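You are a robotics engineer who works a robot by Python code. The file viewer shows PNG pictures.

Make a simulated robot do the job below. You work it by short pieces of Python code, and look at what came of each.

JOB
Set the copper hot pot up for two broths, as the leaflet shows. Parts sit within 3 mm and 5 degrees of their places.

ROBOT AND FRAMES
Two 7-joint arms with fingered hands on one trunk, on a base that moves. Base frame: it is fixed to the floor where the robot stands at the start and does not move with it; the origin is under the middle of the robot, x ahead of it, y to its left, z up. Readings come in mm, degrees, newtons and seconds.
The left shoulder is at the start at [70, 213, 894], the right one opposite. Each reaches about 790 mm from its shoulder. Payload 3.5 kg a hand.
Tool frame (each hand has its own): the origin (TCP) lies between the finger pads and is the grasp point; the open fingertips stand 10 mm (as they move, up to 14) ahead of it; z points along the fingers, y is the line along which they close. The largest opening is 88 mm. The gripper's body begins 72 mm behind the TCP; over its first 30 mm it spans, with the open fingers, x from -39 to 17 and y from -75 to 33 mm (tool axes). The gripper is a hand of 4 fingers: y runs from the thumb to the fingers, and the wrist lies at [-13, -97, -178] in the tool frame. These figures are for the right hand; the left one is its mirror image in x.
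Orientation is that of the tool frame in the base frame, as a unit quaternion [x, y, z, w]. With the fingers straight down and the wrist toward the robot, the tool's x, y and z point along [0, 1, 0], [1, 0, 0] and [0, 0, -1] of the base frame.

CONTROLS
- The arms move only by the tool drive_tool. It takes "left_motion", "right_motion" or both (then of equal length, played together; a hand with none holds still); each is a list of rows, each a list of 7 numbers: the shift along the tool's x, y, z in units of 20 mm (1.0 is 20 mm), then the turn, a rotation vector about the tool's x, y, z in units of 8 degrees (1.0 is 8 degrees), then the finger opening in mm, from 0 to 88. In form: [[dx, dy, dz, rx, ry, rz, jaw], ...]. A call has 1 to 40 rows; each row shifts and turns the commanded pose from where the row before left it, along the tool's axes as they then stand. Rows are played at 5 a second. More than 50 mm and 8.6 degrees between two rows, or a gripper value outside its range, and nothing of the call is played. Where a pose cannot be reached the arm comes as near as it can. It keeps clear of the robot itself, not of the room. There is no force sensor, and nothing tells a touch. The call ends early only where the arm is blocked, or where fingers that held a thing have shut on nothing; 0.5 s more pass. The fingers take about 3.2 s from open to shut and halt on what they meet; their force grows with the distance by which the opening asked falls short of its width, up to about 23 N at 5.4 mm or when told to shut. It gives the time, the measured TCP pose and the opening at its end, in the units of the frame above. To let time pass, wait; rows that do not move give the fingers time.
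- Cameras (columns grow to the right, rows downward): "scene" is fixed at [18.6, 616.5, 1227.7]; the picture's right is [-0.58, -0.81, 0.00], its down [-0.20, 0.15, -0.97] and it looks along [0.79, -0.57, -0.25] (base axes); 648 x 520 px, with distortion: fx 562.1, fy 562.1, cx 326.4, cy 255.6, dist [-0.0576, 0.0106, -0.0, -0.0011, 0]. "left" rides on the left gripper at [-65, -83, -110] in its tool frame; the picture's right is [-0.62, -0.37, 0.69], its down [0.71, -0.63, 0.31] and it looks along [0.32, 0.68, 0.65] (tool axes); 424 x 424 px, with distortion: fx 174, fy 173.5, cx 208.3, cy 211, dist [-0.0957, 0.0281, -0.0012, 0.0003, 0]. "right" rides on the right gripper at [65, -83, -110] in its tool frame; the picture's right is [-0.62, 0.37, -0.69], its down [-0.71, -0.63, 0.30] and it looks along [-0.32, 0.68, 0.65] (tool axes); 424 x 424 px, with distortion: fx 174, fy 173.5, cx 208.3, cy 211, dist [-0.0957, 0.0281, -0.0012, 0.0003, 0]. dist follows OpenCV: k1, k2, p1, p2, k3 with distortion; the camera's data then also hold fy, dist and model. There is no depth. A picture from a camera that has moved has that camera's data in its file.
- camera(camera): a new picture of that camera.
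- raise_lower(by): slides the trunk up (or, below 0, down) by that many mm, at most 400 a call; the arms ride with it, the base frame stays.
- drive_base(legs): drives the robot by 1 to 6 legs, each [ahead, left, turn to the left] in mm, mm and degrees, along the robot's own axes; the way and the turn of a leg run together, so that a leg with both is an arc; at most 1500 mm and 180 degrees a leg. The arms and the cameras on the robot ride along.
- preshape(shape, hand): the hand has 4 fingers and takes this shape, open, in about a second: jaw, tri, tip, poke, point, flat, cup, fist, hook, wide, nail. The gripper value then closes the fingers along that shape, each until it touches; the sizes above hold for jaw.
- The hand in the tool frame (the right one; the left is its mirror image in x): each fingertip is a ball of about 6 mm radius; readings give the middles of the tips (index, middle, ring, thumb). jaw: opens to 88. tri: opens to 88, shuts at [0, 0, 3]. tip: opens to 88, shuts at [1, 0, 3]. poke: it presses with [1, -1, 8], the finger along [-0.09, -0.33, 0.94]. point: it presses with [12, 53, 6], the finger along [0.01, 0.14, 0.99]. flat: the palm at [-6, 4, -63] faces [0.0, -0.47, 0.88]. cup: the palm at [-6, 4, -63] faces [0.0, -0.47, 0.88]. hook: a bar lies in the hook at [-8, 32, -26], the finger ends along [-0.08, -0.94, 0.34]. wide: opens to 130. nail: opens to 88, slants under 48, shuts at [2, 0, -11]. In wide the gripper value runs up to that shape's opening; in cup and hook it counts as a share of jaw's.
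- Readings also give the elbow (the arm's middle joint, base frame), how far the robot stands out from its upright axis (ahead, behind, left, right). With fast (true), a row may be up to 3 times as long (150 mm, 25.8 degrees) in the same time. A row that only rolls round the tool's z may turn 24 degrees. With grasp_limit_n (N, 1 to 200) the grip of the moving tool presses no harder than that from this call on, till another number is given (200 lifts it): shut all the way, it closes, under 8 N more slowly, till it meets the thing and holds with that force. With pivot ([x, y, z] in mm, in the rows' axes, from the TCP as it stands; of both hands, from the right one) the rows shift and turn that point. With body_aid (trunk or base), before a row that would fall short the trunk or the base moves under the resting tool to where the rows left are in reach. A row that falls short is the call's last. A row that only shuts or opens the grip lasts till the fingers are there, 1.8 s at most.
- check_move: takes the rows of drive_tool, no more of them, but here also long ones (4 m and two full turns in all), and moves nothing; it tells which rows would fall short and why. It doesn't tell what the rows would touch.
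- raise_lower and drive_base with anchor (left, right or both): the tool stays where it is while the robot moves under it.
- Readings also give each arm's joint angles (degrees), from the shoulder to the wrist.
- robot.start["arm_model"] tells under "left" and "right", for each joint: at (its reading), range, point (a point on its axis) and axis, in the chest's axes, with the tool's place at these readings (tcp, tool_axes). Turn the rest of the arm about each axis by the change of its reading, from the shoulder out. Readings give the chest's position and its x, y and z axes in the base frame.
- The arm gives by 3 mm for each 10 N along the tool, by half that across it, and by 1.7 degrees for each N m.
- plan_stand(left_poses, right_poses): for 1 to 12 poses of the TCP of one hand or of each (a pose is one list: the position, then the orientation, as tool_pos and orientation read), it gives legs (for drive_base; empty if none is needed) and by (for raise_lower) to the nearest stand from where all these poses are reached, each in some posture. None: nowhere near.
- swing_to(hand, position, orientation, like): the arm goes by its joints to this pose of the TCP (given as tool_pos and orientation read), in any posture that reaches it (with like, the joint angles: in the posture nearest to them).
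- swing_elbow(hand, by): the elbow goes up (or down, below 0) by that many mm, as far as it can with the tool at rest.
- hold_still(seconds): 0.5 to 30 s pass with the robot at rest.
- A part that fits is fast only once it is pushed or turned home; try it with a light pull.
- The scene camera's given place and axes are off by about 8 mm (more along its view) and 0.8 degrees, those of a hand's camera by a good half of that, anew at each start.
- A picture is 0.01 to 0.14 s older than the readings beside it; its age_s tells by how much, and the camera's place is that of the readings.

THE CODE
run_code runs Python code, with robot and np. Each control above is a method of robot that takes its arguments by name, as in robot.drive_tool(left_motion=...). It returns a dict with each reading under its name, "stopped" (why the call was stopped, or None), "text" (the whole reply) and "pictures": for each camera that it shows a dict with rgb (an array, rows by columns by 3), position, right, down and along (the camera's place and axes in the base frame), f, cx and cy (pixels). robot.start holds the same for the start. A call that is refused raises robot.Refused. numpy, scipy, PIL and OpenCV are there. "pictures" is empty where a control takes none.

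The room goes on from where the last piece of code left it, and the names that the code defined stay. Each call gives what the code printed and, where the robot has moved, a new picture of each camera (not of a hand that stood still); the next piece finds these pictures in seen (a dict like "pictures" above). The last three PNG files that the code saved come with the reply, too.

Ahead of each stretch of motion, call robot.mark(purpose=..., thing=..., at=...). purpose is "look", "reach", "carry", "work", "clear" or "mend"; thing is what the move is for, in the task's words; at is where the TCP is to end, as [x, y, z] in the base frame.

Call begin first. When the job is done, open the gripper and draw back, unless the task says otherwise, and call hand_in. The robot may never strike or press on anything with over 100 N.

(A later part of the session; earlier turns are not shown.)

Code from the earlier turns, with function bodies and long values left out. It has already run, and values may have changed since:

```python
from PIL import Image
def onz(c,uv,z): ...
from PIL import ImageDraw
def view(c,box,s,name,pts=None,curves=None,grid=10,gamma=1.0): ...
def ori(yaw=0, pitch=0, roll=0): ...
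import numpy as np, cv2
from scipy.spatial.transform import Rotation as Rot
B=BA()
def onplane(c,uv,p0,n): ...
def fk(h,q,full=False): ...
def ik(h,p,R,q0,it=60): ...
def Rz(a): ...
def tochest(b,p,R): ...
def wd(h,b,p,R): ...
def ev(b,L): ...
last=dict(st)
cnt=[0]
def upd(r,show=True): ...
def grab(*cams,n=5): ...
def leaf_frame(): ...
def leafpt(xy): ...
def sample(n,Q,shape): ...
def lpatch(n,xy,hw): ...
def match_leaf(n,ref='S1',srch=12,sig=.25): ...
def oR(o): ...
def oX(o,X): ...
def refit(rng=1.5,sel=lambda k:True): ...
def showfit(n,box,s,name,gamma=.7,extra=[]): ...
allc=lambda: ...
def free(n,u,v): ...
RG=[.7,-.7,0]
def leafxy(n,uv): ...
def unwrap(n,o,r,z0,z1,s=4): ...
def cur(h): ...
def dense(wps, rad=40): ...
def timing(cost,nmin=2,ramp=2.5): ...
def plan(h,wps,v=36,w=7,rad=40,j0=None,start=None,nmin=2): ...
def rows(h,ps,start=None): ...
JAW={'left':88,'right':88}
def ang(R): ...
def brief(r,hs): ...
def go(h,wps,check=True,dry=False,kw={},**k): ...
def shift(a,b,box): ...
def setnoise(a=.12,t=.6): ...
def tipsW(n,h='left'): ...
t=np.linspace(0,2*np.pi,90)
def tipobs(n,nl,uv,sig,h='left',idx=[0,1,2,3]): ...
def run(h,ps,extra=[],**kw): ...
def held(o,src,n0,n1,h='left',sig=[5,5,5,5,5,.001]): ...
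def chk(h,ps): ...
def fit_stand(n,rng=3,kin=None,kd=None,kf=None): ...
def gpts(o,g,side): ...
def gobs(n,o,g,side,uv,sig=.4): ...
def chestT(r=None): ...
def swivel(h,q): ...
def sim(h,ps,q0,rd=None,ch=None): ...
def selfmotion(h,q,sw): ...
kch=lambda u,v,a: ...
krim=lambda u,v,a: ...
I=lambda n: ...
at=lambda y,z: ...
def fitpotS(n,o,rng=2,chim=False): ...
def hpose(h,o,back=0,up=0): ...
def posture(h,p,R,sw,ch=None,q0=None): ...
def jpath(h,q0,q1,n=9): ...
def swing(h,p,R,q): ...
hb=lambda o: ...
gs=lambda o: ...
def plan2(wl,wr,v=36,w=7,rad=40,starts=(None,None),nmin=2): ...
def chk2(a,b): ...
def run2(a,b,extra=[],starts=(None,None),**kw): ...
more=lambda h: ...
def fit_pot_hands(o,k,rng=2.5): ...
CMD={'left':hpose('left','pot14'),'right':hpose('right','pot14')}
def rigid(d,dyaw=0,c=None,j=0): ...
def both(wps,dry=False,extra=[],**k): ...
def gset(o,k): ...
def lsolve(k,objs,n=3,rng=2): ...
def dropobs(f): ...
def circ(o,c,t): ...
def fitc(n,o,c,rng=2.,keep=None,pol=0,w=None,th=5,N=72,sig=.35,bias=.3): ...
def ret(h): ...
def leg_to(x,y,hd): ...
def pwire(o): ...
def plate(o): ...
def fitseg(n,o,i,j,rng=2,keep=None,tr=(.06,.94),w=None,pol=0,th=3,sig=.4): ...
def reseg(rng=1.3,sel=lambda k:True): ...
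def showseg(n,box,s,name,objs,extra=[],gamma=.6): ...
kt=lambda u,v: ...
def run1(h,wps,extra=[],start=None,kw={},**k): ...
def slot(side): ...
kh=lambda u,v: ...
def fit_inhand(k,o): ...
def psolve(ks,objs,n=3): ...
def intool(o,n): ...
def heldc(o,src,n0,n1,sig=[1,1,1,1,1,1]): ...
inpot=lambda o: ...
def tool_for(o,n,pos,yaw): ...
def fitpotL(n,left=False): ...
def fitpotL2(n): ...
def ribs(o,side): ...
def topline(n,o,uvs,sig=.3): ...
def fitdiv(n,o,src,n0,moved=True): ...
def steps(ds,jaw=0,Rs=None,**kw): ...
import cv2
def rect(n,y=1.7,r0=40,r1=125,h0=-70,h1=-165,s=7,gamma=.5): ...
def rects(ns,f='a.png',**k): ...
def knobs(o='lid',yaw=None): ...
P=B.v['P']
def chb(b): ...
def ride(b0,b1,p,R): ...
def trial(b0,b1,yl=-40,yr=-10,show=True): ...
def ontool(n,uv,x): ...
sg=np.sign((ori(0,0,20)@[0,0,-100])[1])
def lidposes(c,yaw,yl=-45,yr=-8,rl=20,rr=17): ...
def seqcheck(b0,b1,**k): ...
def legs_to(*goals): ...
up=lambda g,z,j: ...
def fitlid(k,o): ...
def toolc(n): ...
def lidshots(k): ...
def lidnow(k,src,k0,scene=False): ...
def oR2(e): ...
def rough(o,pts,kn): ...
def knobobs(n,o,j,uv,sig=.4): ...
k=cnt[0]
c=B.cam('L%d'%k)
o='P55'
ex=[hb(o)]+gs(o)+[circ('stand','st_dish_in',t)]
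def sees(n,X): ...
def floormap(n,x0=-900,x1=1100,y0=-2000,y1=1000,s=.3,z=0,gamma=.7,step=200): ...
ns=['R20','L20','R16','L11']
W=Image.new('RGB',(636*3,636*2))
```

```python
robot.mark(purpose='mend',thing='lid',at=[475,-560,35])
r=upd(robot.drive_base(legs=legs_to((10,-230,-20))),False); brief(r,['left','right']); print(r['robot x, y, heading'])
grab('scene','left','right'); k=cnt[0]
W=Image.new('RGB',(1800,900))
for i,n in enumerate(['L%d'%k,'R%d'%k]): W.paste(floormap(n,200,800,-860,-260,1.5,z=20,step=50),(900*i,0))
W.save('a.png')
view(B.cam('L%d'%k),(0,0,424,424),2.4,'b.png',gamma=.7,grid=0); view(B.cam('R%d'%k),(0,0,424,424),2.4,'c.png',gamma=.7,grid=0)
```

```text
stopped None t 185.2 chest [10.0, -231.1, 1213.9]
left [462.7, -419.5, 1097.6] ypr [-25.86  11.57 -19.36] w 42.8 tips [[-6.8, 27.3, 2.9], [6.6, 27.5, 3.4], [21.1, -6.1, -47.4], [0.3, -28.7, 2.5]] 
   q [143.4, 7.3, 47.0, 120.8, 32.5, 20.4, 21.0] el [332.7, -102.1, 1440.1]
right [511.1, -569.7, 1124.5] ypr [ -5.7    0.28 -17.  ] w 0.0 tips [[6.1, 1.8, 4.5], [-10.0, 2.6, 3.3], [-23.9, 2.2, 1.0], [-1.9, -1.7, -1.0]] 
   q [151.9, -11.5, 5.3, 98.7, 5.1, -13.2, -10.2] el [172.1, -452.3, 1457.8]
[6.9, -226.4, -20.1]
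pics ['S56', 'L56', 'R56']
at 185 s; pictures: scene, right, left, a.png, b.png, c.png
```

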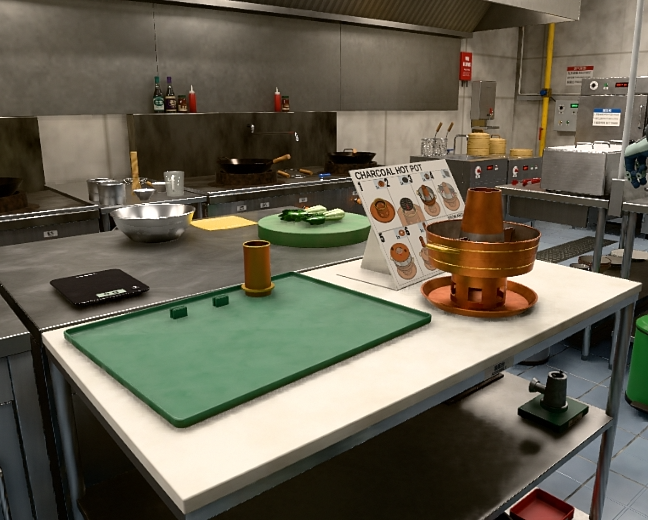

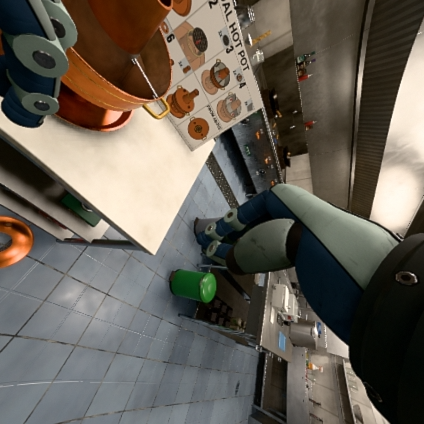

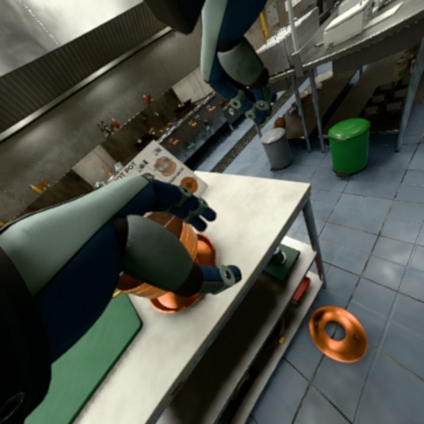

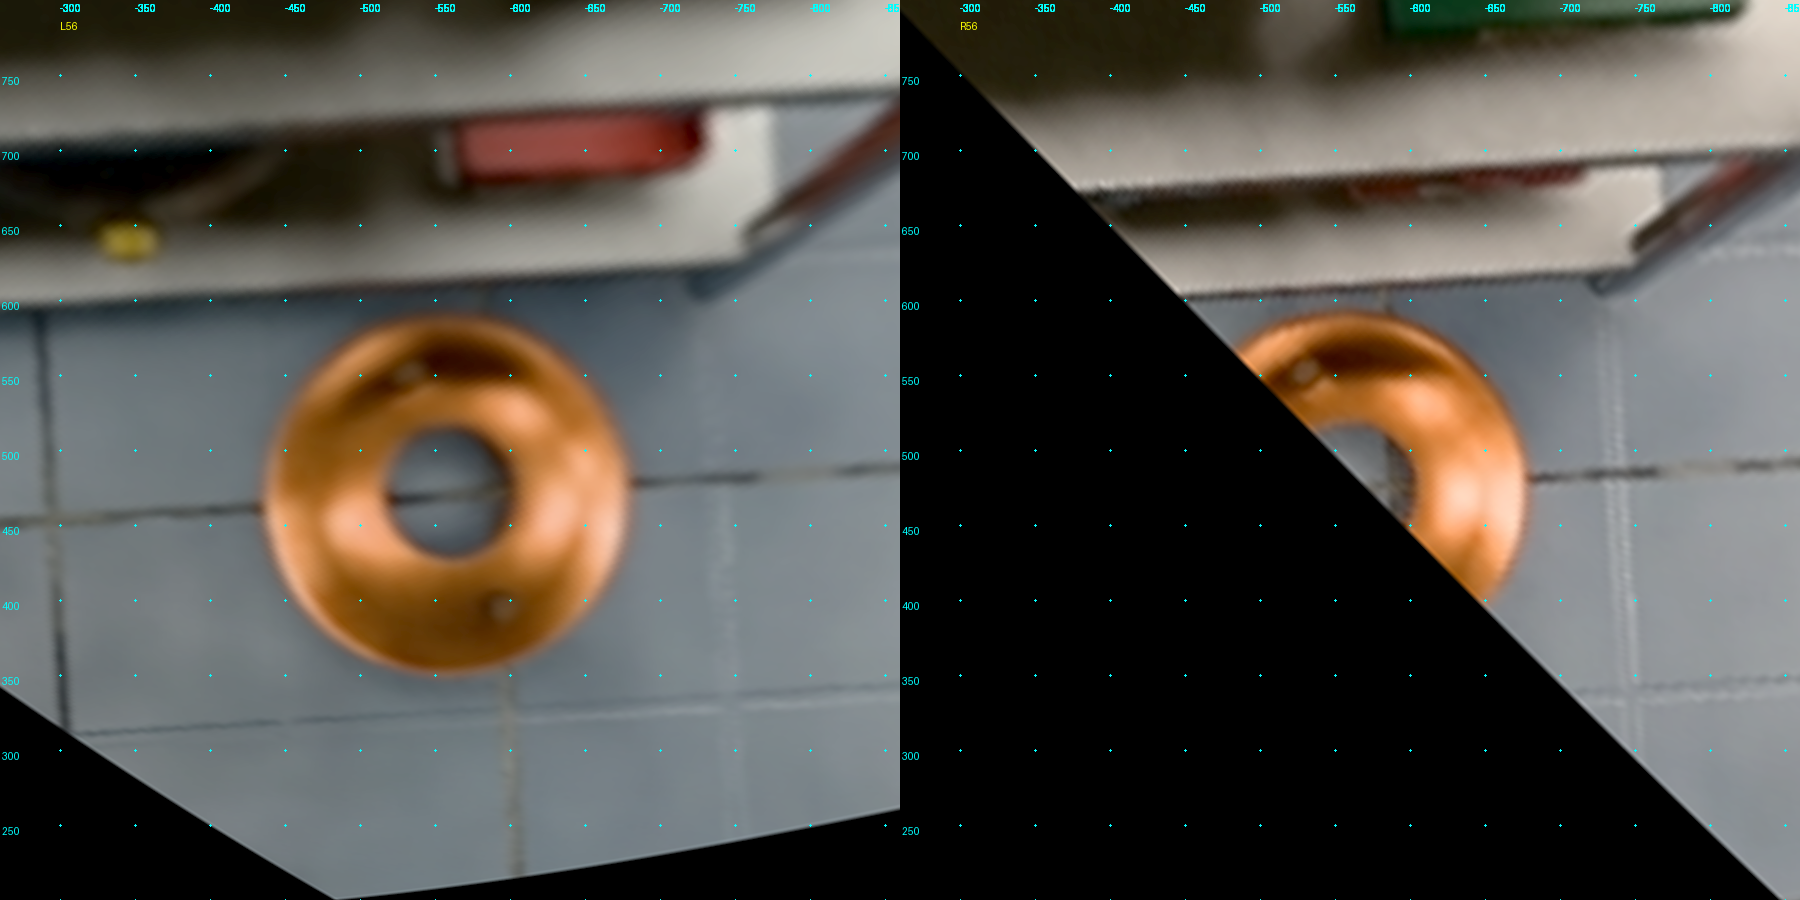

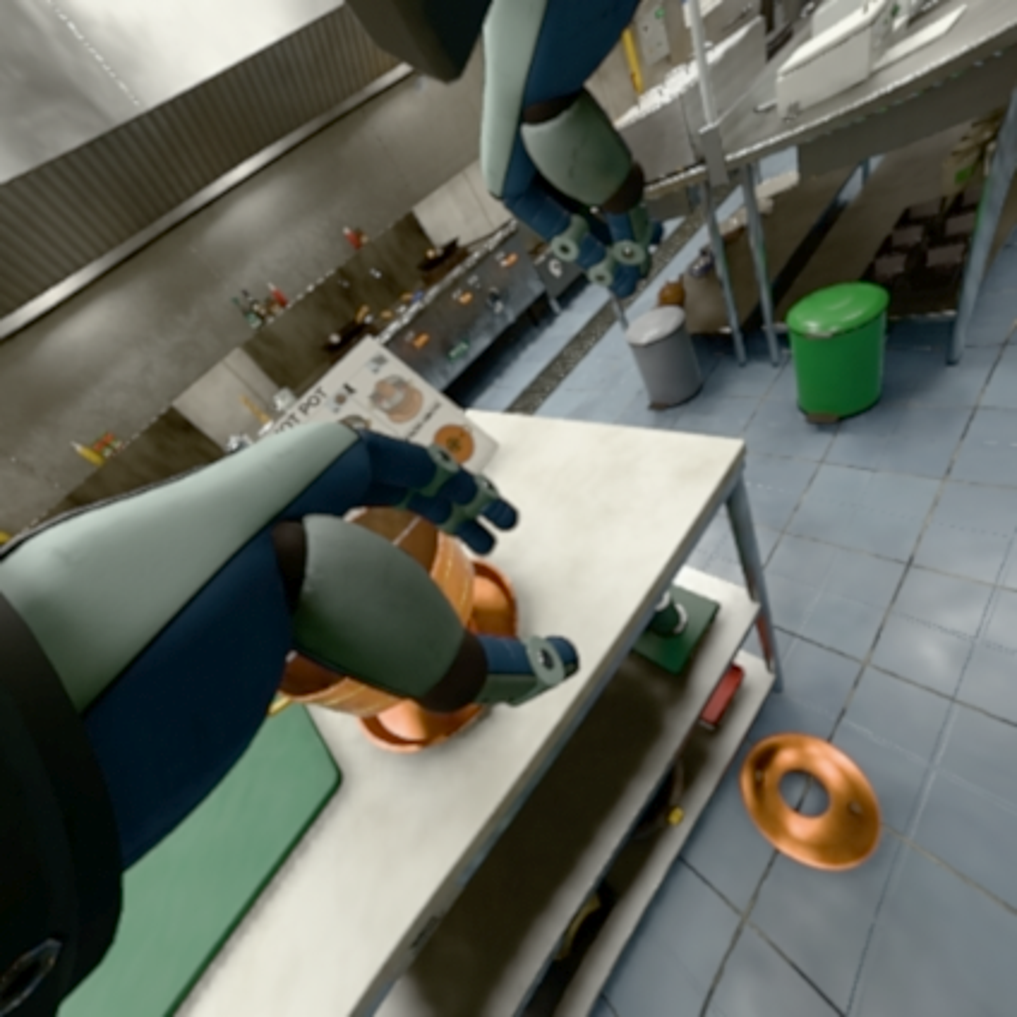

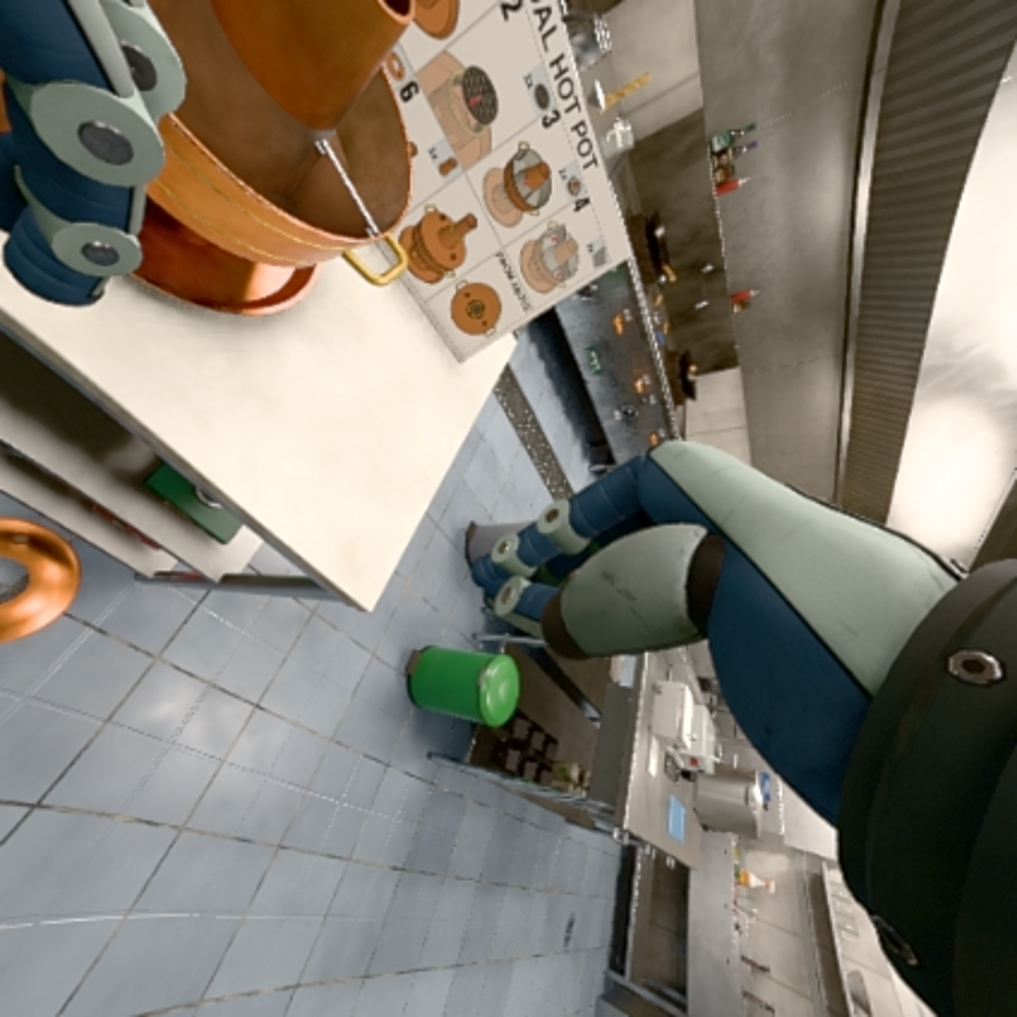

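```python
r=upd(robot.drive_base(legs=[[0.,0.,-27.]]),False); brief(r,['left','right']); print(r['robot x, y, heading'],r['stands out'])
ok=max(r['left_tool_pos'][0],r['right_tool_pos'][0],r['left_elbow'][0])<450
if ok:
    for by in(-380.,-370.):
        r=upd(robot.raise_lower(by=by),False); brief(r,['left','right'])
        if r['stopped']: break
    r=upd(robot.preshape(shape='tri',hand='right'),False); brief(r,['right']); JAW['right']=88; JAW['left']=44
    grab('left','right'); k=cnt[0]
    W=Image.new('RGB',(1800,900))
    for i,n in enumerate(['L%d'%k,'R%d'%k]): W.paste(floormap(n,200,800,-860,-260,1.5,z=37,step=50),(900*i,0))
    W.save('a.png')
    view(B.cam('L%d'%k),(0,0,424,424),2.4,'b.png',gamma=.7); view(B.cam('R%d'%k),(0,0,424,424),2.4,'c.png',gamma=.7)
```

```text
stopped None t 187.2 chest [10.5, -230.1, 1213.1]
left [329.7, -603.1, 1096.7] ypr [-52.65  11.52 -19.26] w 42.8 tips [[-6.8, 27.3, 2.9], [6.6, 27.5, 3.4], [21.1, -6.1, -47.4], [0.3, -28.7, 2.5]] 
   q [143.5, 7.3, 47.0, 120.8, 32.5, 20.4, 21.0] el [354.4, -261.3, 1439.7]
right [304.5, -759.7, 1124.8] ypr [-32.26   0.35 -17.  ] w 0.0 tips [[5.5, 1.4, 2.6], [-10.0, 2.6, 3.3], [-23.9, 2.2, 1.0], [-2.3, -1.5, -0.3]] 
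   q [151.9, -11.5, 5.4, 98.7, 5.1, -13.2, -10.2] el [57.9, -498.8, 1456.3]
[11.1, -228.4, -46.9] [628.0, 265.0, 303.0, 275.0]
stopped None t 192.2 chest [8.8, -231.1, 833.5]
left [328.9, -603.2, 716.1] ypr [-52.54  11.46 -19.37] w 42.8 tips [[-6.8, 27.3, 2.9], [6.6, 27.5, 3.4], [21.1, -6.1, -47.4], [0.3, -28.7, 2.5]] 
   q [143.5, 7.4, 47.1, 120.6, 32.4, 20.1, 20.9] el [353.9, -261.7, 1061.7]
right [303.4, -759.4, 746.0] ypr [-32.26   0.35 -17.  ] w 0.0 tips [[5.5, 1.4, 2.6], [-10.0, 2.6, 3.3], [-23.9, 2.2, 1.0], [-2.3, -1.5, -0.3]] 
   q [152.0, -11.6, 5.2, 98.6, 5.0, -13.4, -10.2] el [57.5, -501.0, 1075.9]
stopped None t 197.1 chest [8.5, -229.4, 463.5]
left [328.8, -602.4, 346.8] ypr [-52.65  11.52 -19.26] w 42.8 tips [[-6.8, 27.3, 2.9], [6.6, 27.5, 3.4], [21.1, -6.1, -47.4], [0.3, -28.7, 2.5]] 
   q [143.4, 7.3, 46.9, 120.5, 32.3, 20.3, 20.8] el [354.8, -262.0, 688.6]
right [303.8, -757.9, 376.0] ypr [-32.26   0.35 -17.  ] w 0.0 tips [[6.0, 0.3, 3.1], [-10.0, 2.6, 3.3], [-23.9, 2.2, 1.0], [-3.4, -2.9, -0.6]] 
   q [151.7, -11.5, 5.3, 98.4, 5.1, -13.3, -10.2] el [54.5, -499.3, 704.5]
stopped None t 198.0 chest [8.5, -229.4, 463.5]
right [304.0, -758.3, 376.1] ypr [-32.26   0.35 -17.  ] w 80.9 tips [[8.0, 47.3, 3.3], [-6.7, 43.9, 5.3], [-21.1, -7.9, -43.9], [-2.3, -47.6, 2.7]] 
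   q [151.7, -11.5, 5.3, 98.3, 5.1, -13.3, -10.2] el [56.6, -500.7, 703.8]
pics ['L57', 'R57']
at 199 s; pictures: scene, right, left, a.png, b.png, c.png
```

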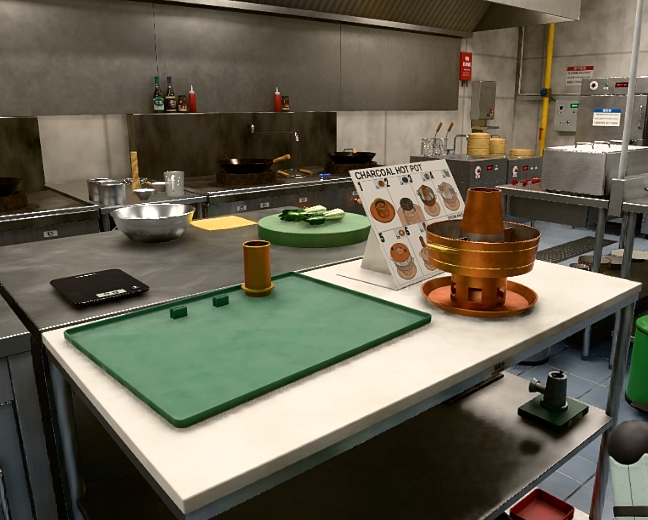

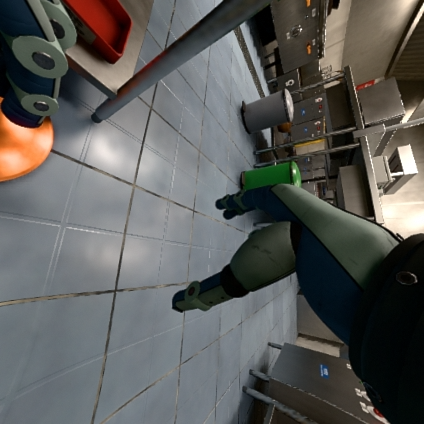

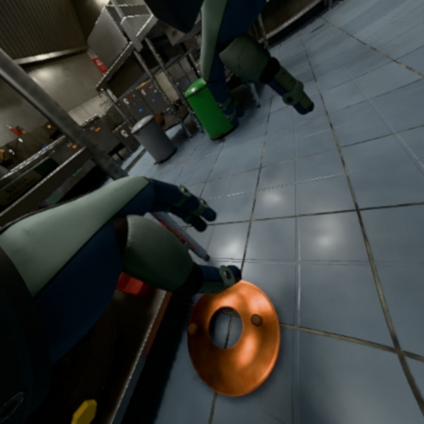

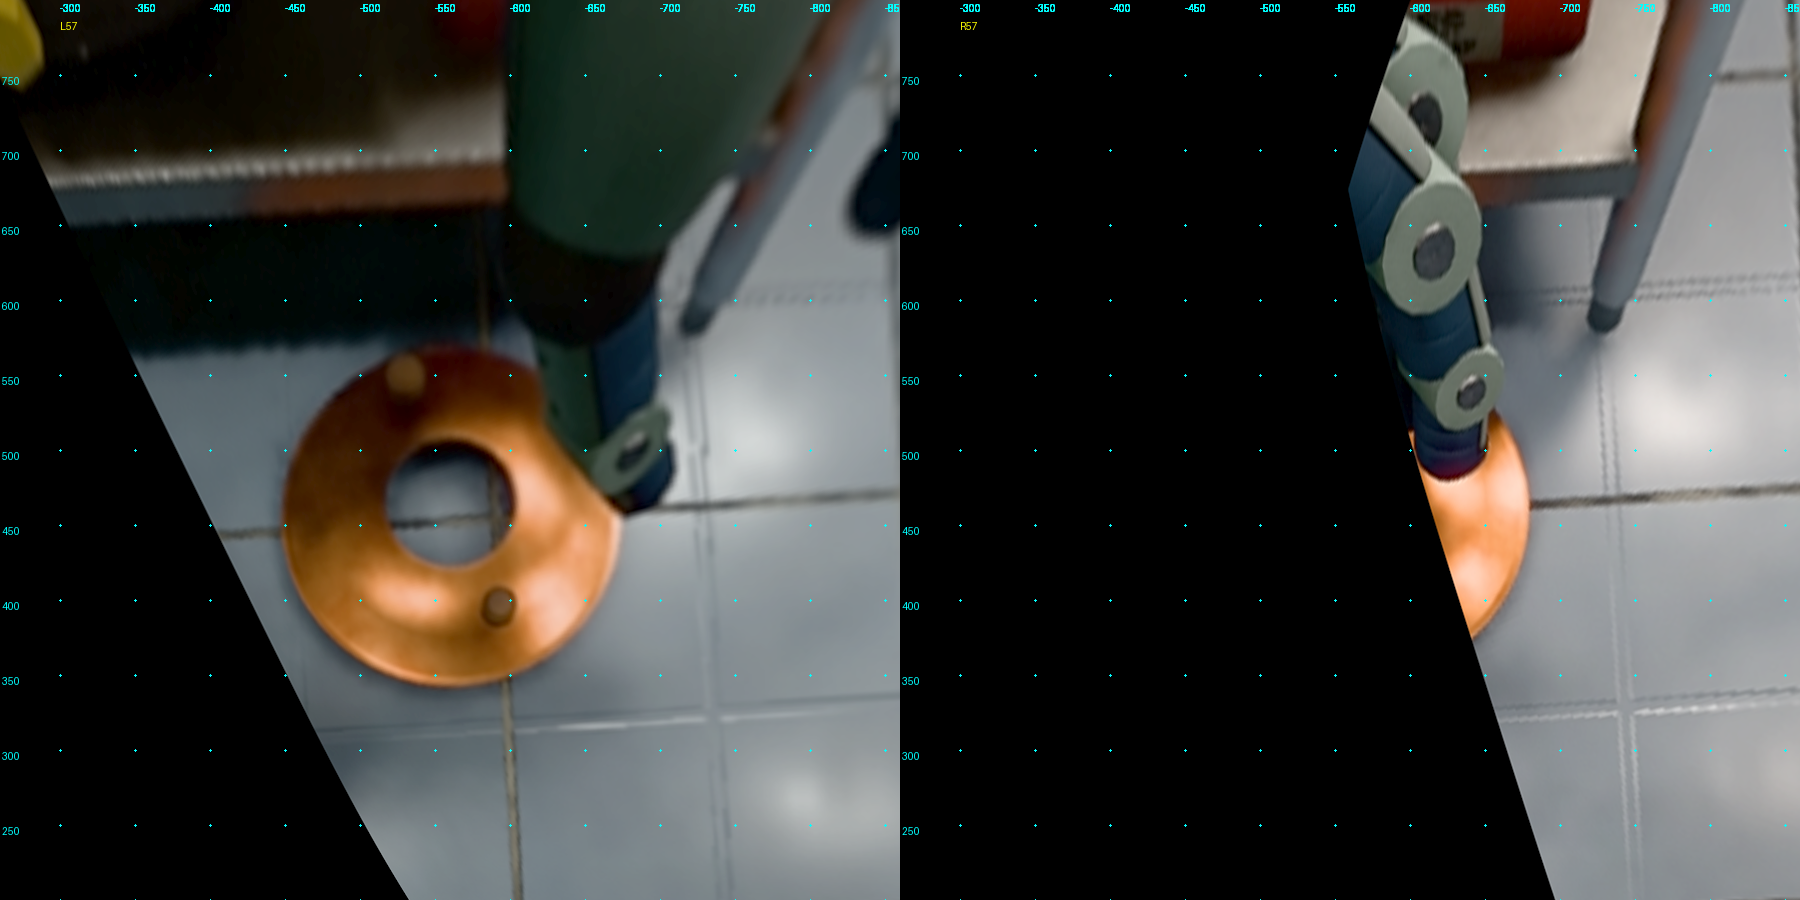

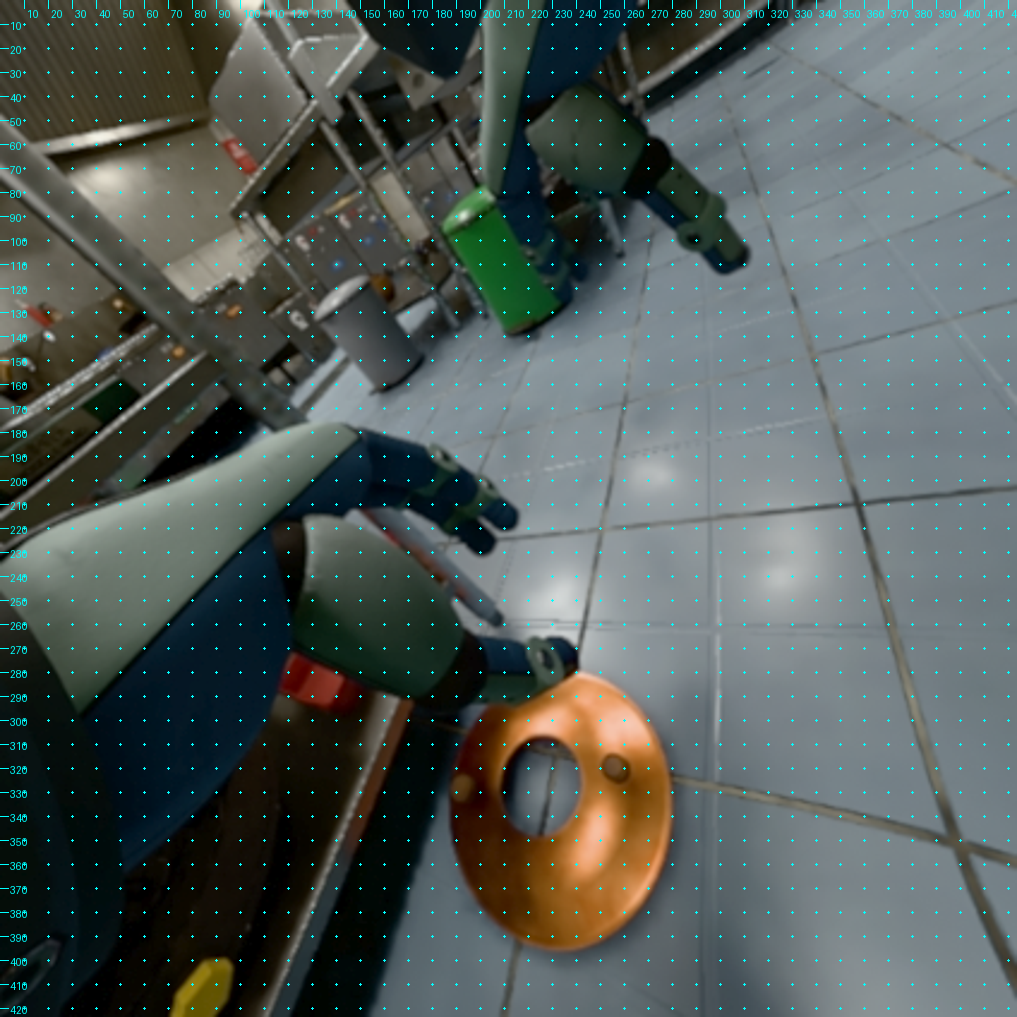

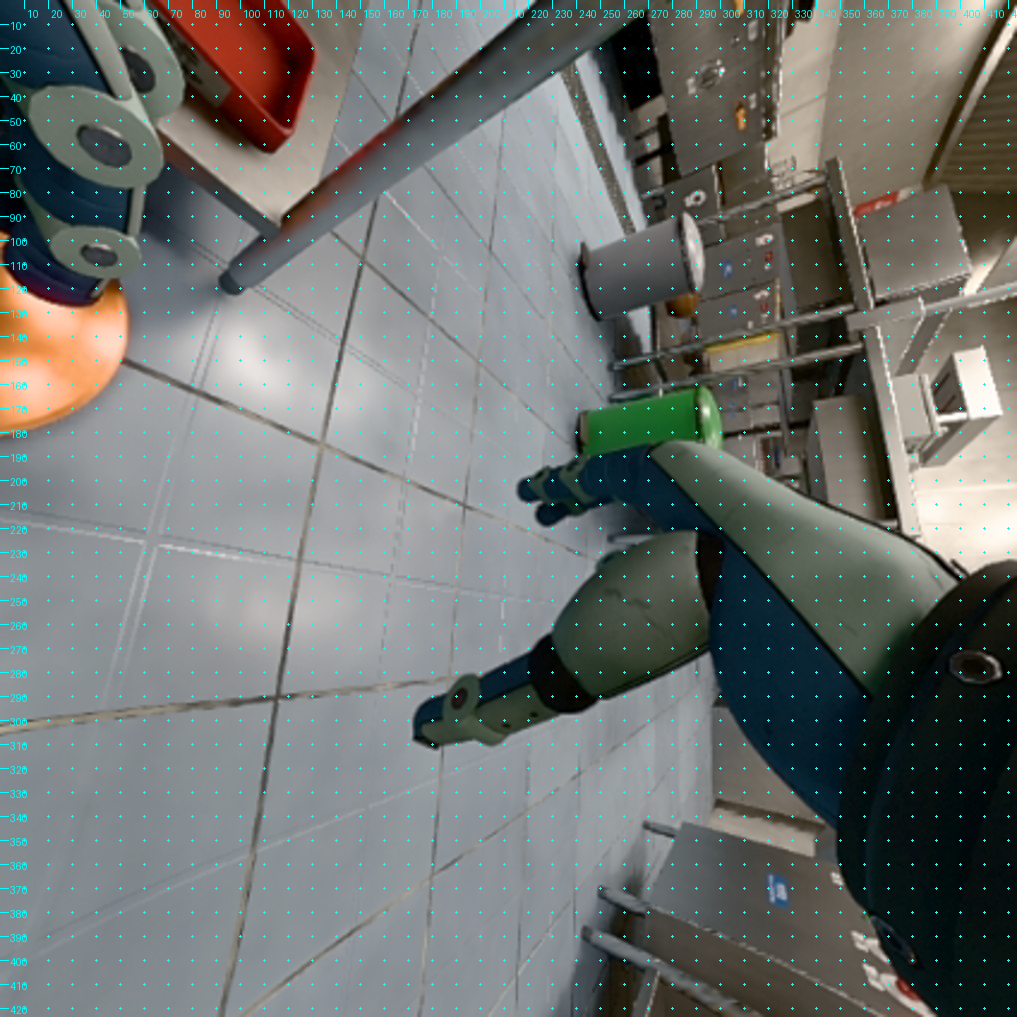

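```python
o='lidF'; B.add(o,[472,-560,6.5,0,0,-158.3],[8,8,3,.01,.01,5])
knobobs('L57',o,0,(256.3,320.0)); knobobs('L57',o,1,(193.3,328.0),.7)
fitc('L57',o,'lid_out',pol=-1,w=RG,rng=3,N=120,keep=lambda u,v,a:(v>305)|(u>248),th=3); fitc('L57',o,'lid_in',pol=1,w=RG,rng=3,th=3)
fitc('R57',o,'lid_out',pol=-1,w=RG,rng=3,N=120,keep=lambda u,v,a:(v>130)&(u>3)); fitc('L56',o,'lid_out',pol=-1,w=RG,rng=2,N=72)
psolve([56,57],[o],3); print(knobs(o))
def deep(c,yaw,yl=-20,yr=20,rl=12,rr=12,dz=-9.0):
    # c: lid origin (outer-edge level); tips' centres dz from the knob head's centre
    u=Rz(yaw)@[82.2,0,0]; c=np.array(c)+[0,0,30.5+dz]; RL=ori(yaw+90+yl,0,sg*rl); RR=ori(yaw+90+yr,0,-sg*rr)
    return (c-u-RL@[0,-.8,3],RL),(c+u-RR@[0,-.8,3],RR)
e=B.v[o]; uR=Rz(e[5])@[1,0,0]
G0=deep(e[:3],e[5]); G1=deep(e[:3]+110*uR,e[5]); WL=(np.array([435,-425,170.]),G1[0][1])
print(G0,G1)
b1=(265,-120,-20,1213.5); F=[ride(chb(b1),chestT(),*g) for g in deep(np.r_[P[:2],979],-87.5)]
pl_=[(*WL,44),(*WL,44),up(G1[0],40,44),(*G1[0],44),up(G1[0],40,10),up(F[0],115,10),(*F[0],10)]
pr_=[up(G0[1],40,44),(*G0[1],44),(*G1[1],10),(*G1[1],10),up(G1[1],40,10),up(F[1],115,10),(*F[1],10)]
print(robot.check_move(left_motion=rows('left',pl_),right_motion=rows('right',pr_))['text'])
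for h,ps in(('left',pl_),('right',pr_)):
    s=sim(h,plan(h,ps[:1]+ps[2:4] if h=='left' else ps[:3]),last[h+'_joint angles']); print(s[::3].round()); c,C=chestT(); print('max x of arm points',max((c+(C@fk(h,q[:7],True)[2].T).T)[:,0].max() for q in s))
```

```text
lidF [ 472.63 -561.01    5.01   -0.      0.   -158.05] +- [0.69 0.51 1.09 0.01 0.01 0.51]
n_L56 [-0.07 -0.09  0.01  0.03 -0.02  0.  ] +- [0.03 0.04 0.1  0.25 0.25 0.25]
n_R56 [0. 0. 0. 0. 0. 0.] +- [0.1  0.1  0.1  0.25 0.25 0.25]
n_L57 [ 0.01 -0.07 -0.01  0.03 -0.03  0.04] +- [0.08 0.07 0.1  0.24 0.24 0.25]
n_R57 [ 0.05  0.08  0.05 -0.06  0.05 -0.03] +- [0.08 0.08 0.09 0.24 0.24 0.25]
  res ('P55rim_out', 'L55') 53 1.84 
[[ 396.39 -591.74   35.51]
 [ 548.87 -530.28   35.51]]
((array([ 549.52, -531.06,   29.44]), array([[ 0.98,  0.03, -0.21],
       [ 0.03, -1.  , -0.01],
       [-0.21,  0.  , -0.98]])), (array([ 396.46, -592.75,   29.44]), array([[ 0.73,  0.67,  0.15],
       [ 0.65, -0.74,  0.14],
       [ 0.21,  0.  , -0.98]]))) ((array([ 447.5 , -572.18,   29.44]), array([[ 0.98,  0.03, -0.21],
       [ 0.03, -1.  , -0.01],
       [-0.21,  0.  , -0.98]])), (array([ 294.44, -633.87,   29.44]), array([[ 0.73,  0.67,  0.15],
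       [ 0.65, -0.74,  0.14],
       [ 0.21,  0.  , -0.98]])))
every row is in reach
left fingertips at the last pose, as now bent (base frame): [[404.0, -589.0, 250.0], [414.0, -580.0, 247.0], [406.0, -539.0, 293.0], [369.0, -545.0, 249.0]]
right fingertips at the last pose, as now bent (base frame): [[372.0, -713.0, 249.0], [371.0, -727.0, 245.0], [314.0, -747.0, 290.0], [272.0, -713.0, 249.0]]
[[142.   9.  46. 121.  30.  21.  17.  28.   0.]
 [136.  25.  34. 126.  14.  21. -16.  38.   0.]
 [130.  38.  22. 123.   2.   9. -49.  42.   0.]
 [117.  36.  21. 109.  -4.  -1. -62.  39.   0.]
 [100.  23.  29.  86.  -5.  -5. -56.  38.   0.]
 [ 88.  17.  31.  70.  -8.  -8. -56.  38.   0.]]
max x of arm points 495.8409493697924
[[151. -12.   6.  98.   5. -12.  -9.  -8.   0.]
 [142. -14.  11. 101.   8.  -1.   3.  -5.   0.]
 [128. -17.  15.  99.  12.   9.  16.  -1.   0.]
 [112. -21.  17.  90.  16.  18.  25.   5.   0.]
 [ 99. -19.  12.  87.  12.  27.  25.   7.   0.]
 [102. -14.   6.  98.   3.  36.  20.   3.   0.]]
max x of arm points 321.8673134684598
at 199 s; pictures: scene, right
```

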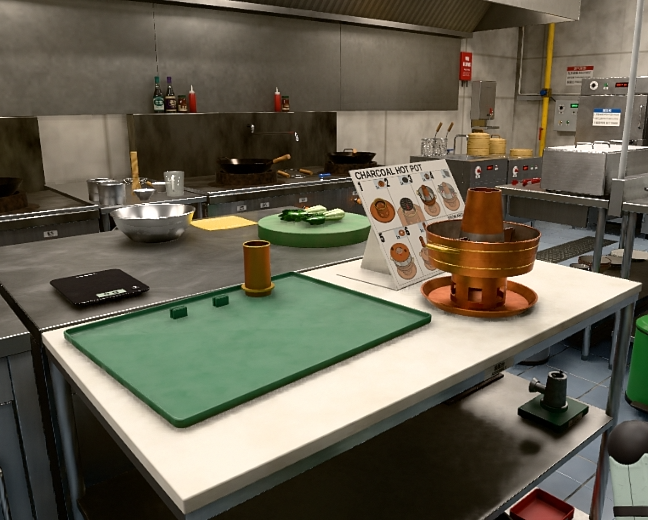

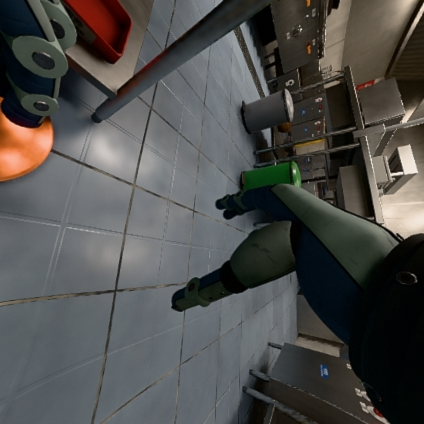

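```python
CMD['left']=cur('left'); CMD['right']=cur('right'); JAW['right']=85
WL=(np.array([428,-400,200.]),G1[0][1])
HP=np.array([[x,y,z] for x in(-17,0,30) for y,z in[(35,5),(48,-25),(35,-70),(0,-100),(-40,-120),(-60,-65),(-45,-25),(-33,5),(-75,-100)]],float)
def camgap(a,b):
    out=[]
    for (pl,Rl,_),(pr,Rr,_) in zip(a,b):
        L=pl+np.r_[HP,[[-62,-78,-104],[-75,-105,-130]]]@Rl.T; Rr_=pr+np.r_[HP*[-1,1,1],[[70,-85,-109],[83,-112,-135]]]@Rr.T
        out.append(int(np.linalg.norm(L[:,None]-Rr_[None],axis=2).min()))
    return out
wps=[[(WL[0]+[-18,-12,25],ori(-80,2,-13),44),up(G0[1],130,50)],[(*WL,44),up(G0[1],38,44)]]
a,b=plan2([w[0] for w in wps],[w[1] for w in wps],starts=(CMD['left'],CMD['right'])); print(camgap(a,b))
if min(camgap(a,b))>40:
    r=both(wps,v=36)
    if r:
        grab('left','right'); k=cnt[0]; o='lidF'
        for n,f in(('L%d'%k,'a.png'),('R%d'%k,'b.png')):
            view(B.cam(n),(0,0,424,424),2.4,f,pts=B.proj(n,knobs(o)),curves=[circ(o,c,t) for c in('lid_out','lid_in')],grid=0,gamma=.7)
```

```text
[68, 69, 67, 64, 62, 61, 62, 59, 56, 55, 58, 61, 63]
13 every row is in reach
13 rows
stopped None t 202.5 chest [9.0, -229.0, 463.4]
left [427.4, -399.3, 198.7] ypr [-88.17   0.15 -12.18] w 42.8 tips [[-6.8, 27.3, 2.9], [6.6, 27.5, 3.4], [21.1, -6.1, -47.4], [0.3, -28.7, 2.5]] 
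   q [135.6, 50.0, 13.8, 124.7, 5.5, -2.7, -68.1] el [480.8, -92.3, 585.7]
right [396.7, -595.1, 64.5] ypr [-47.96  -0.05  11.7 ] w 42.5 tips [[6.7, 27.8, 3.6], [-7.9, 27.7, 2.9], [-21.4, -5.9, -46.4], [0.0, -29.2, 3.4]] 
   q [99.9, -12.2, 29.6, 83.7, 25.3, 23.4, 14.4] el [153.1, -581.3, 487.9]
   err [-0.6  0.7 -1.3] [ 0.24 -2.35 -2.94]
pics ['L58', 'R58']
at 203 s; pictures: scene, right, left, a.png, b.png
```

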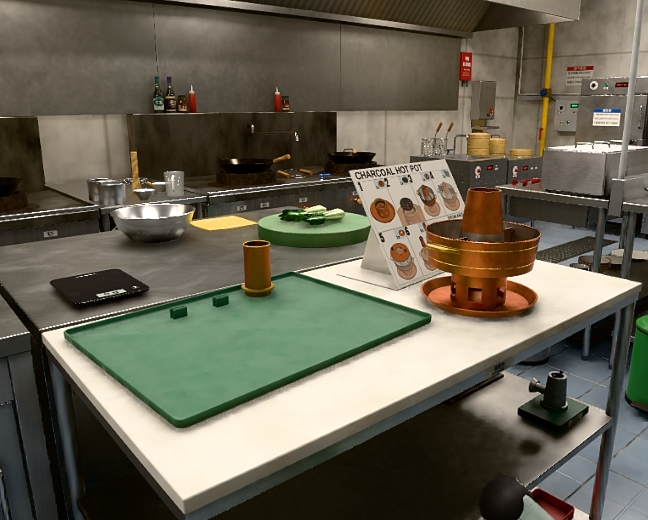

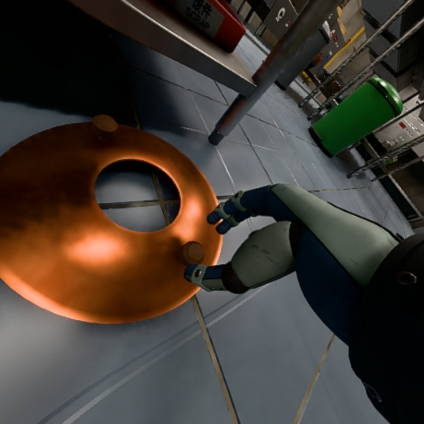

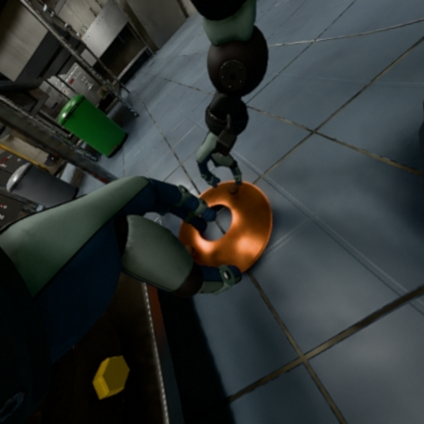

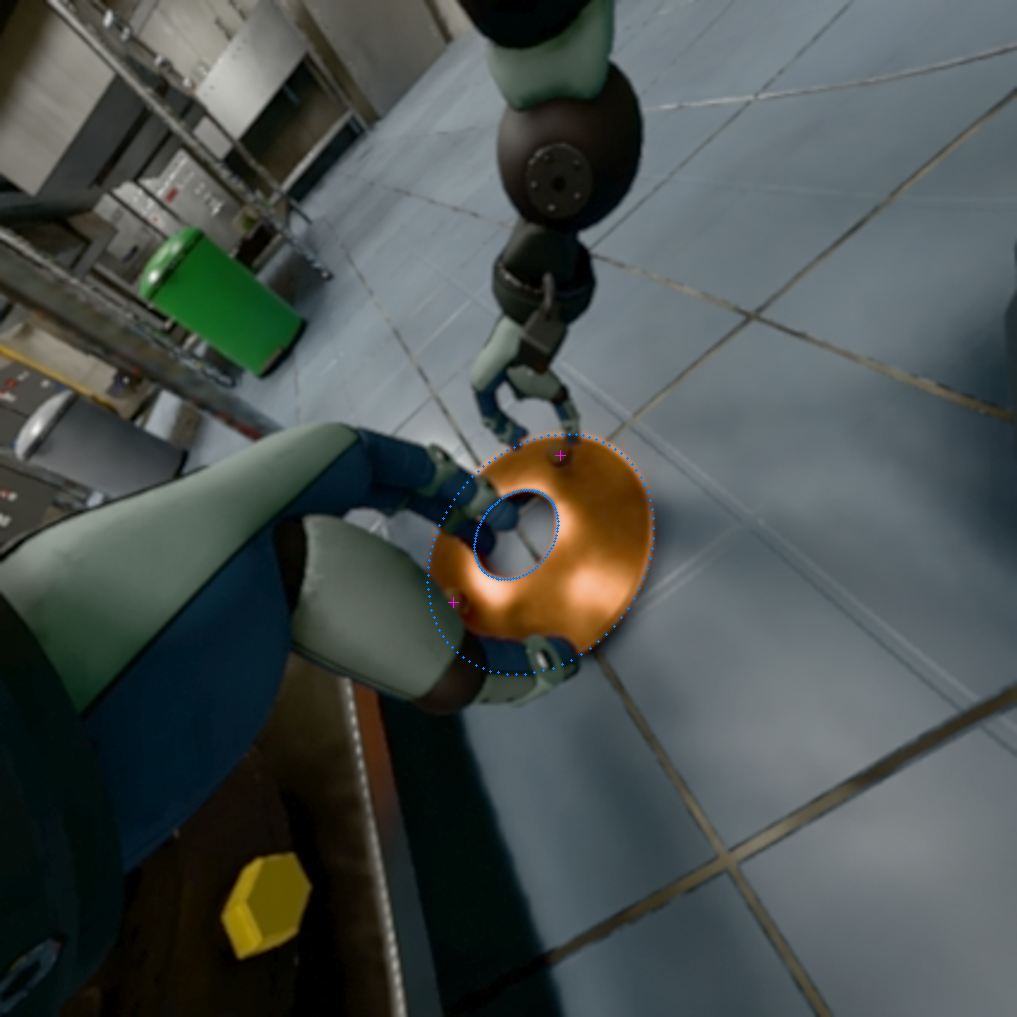

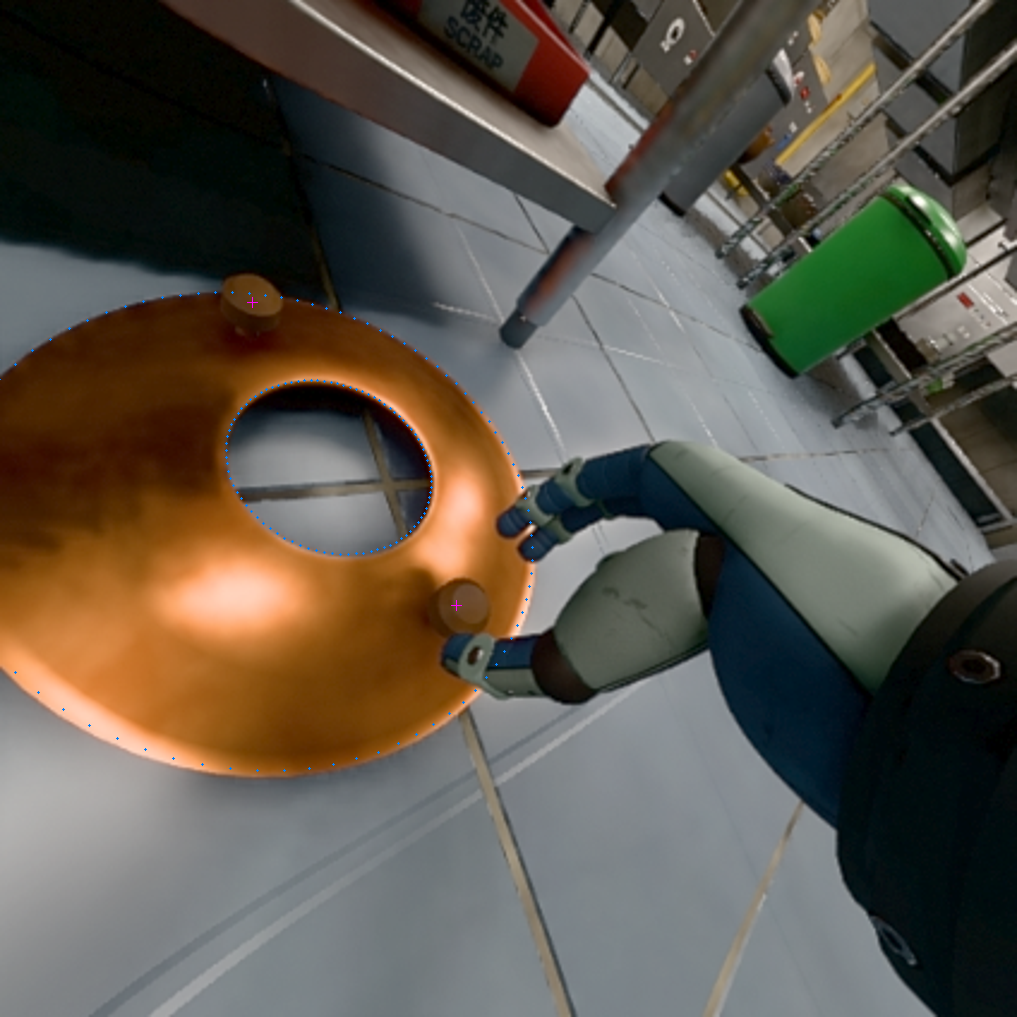

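```python
CT={}
for H in 'LR':
    ts=[];Rs=[]
    for n in B.pics:
        if n[0]==H and int(n[1:])>=1:
            p,R=B.tool(n); R_,c=B.Rp(n); ts.append(R.T@(c-p)); Rs.append(R.T@R_.T)
    CT[H]=(np.median(ts,0),Rot.from_matrix(Rs).mean().as_matrix()); print(H,np.mean(ts,0),np.median(ts,0),np.std(ts,0),len(ts))
def toolcam(n):
    R_,c=B.Rp(n); t_,Q=CT[n[0]]; R=R_.T@Q.T; return c-R@t_,R
o='lidF'
fitc('R58',o,'lid_out',pol=-1,w=RG,rng=5,N=120,keep=lambda u,v,a:(u>3)&(abs(u-105)>16)&(v<200)|(v>280)&(u<190)&(u>3),th=3); fitc('R58',o,'lid_in',pol=1,w=RG,rng=4,th=3)
knobobs('R58',o,0,(191.5,253.3)); knobobs('R58',o,1,(105,126.3))
fitc('L58',o,'lid_out',pol=-1,w=RG,rng=3,N=90,keep=lambda u,v,a:u>245,th=3)
psolve([56,57,58],[o],3); e=B.v[o]; uR=Rz(e[5])@[1,0,0]; G0=deep(e[:3],e[5]); print(G0[1][0],toolcam('R58')[0],cur('right')[0],CMD['right'][0])
st=((toolcam('R58')[0]*2+CMD['right'][0])/3,CMD['right'][1])
r=run1('right',[up(G0[1],12,40),up(G0[1],0,35)],start=st,v=12,rad=6)
if r:
    grab('left','right'); k=cnt[0]
    def fitR(n,o,rng=4):
        ku=B.proj(n,knobs(o))[1]
        fitc(n,o,'lid_out',pol=-1,w=RG,rng=rng,N=120,keep=lambda u,v,a:(u>3)&((np.hypot(u-ku[0],v-ku[1])>45)&(v<190)|(v>295)&(u<215)),th=3); fitc(n,o,'lid_in',pol=1,w=RG,rng=rng,th=3)
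    fitR('R59',o); psolve([56,57,58,59],[o],2); p,R=toolcam('R59'); print('knob in tool',R.T@(knobs(o)[0]-p),'want',G0[1][1].T@(knobs(o)[0]-G0[1][0]),p-G0[1][0])
    view(B.cam('R59'),(140,170,280,310),7,'a.png',gamma=.55,grid=0,pts=B.proj('R59',knobs(o))); view(B.cam('L59'),(190,150,270,230),11,'b.png',gamma=.5,grid=0)
```

```text
L [ -62.61  -77.89 -103.61] [ -62.51  -77.81 -103.52] [0.88 0.9  0.79] 58
R [  70.25  -85.05 -108.77] [  70.14  -84.99 -108.8 ] [0.86 0.76 0.81] 25
lidF [ 471.19 -560.86    6.51   -0.      0.   -158.01] +- [0.25 0.24 0.31 0.01 0.01 0.23]
n_L56 [-0.07 -0.02  0.    0.01 -0.03  0.  ] +- [0.02 0.02 0.1  0.25 0.25 0.25]
n_R56 [0. 0. 0. 0. 0. 0.] +- [0.1  0.1  0.1  0.25 0.25 0.25]
n_L57 [ 0.03  0.02  0.01 -0.07 -0.    0.05] +- [0.06 0.05 0.09 0.24 0.23 0.24]
n_R57 [ 0.03  0.15  0.09 -0.12  0.04 -0.05] +- [0.07 0.06 0.09 0.24 0.24 0.25]
n_L58 [ 0.09  0.02 -0.03 -0.08  0.08 -0.07] +- [0.08 0.09 0.09 0.24 0.23 0.24]
n_R58 [ 0.11 -0.04 -0.05  0.27 -0.1   0.07] +- [0.06 0.07 0.09 0.22 0.22 0.24]
  res ('P55rim_out', 'L55') 53 1.84 
[ 395.04 -592.65   30.94] [ 396.09 -594.63   64.92] [ 396.7 -595.1   64.5] [ 396.46 -592.75   67.44]
5 rows
stopped None t 203.8 chest [8.9, -229.0, 463.7]
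right [395.7, -594.1, 30.4] ypr [-48.07   0.    11.55] w 35.8 tips [[6.9, 24.2, 3.5], [-8.4, 23.0, 2.4], [-20.5, -6.5, -47.1], [0.1, -24.0, 1.5]] 
   q [93.1, -12.0, 29.2, 78.1, 24.3, 24.9, 11.0] el [154.0, -582.8, 458.0]
   err [ 0.66 -1.45 -0.54] swivel 26.0
pics ['L59', 'R59']
lidF [ 471.58 -561.03    6.58   -0.      0.   -158.06] +- [0.18 0.19 0.21 0.01 0.01 0.22]
n_L56 [-0.08 -0.04  0.    0.01 -0.03  0.  ] +- [0.02 0.02 0.1  0.25 0.25 0.25]
n_R56 [0. 0. 0. 0. 0. 0.] +- [0.1  0.1  0.1  0.25 0.25 0.25]
n_L57 [ 0.01 -0.03 -0.01 -0.02 -0.03  0.08] +- [0.05 0.04 0.09 0.24 0.23 0.24]
n_R57 [ 0.03  0.12  0.07 -0.09  0.03 -0.04] +- [0.07 0.06 0.09 0.24 0.24 0.25]
n_L58 [ 0.06  0.   -0.01 -0.04  0.05 -0.06] +- [0.07 0.09 0.09 0.23 0.23 0.24]
n_R58 [ 0.09 -0.08 -0.09  0.54 -0.18  0.16] +- [0.06 0.06 0.09 0.18 0.19 0.2 ]
n_L59 [0. 0. 0. 0. 0. 0.] +- [0.1  0.1  0.1  0.25 0.25 0.25]
n_R59 [ 0.18 -0.    0.07 -0.41  0.15 -0.15] +- [0.06 0.06 0.09 0.18 0.19 0.2 ]
  res ('P55rim_out', 'L55') 53 1.84 
knob in tool [ 2.87 -2.2  -6.24] want [ 2.08 -0.49 -5.83] [ 0.6  -1.74 -0.56]
at 204 s; pictures: scene, right, a.png, b.png
```

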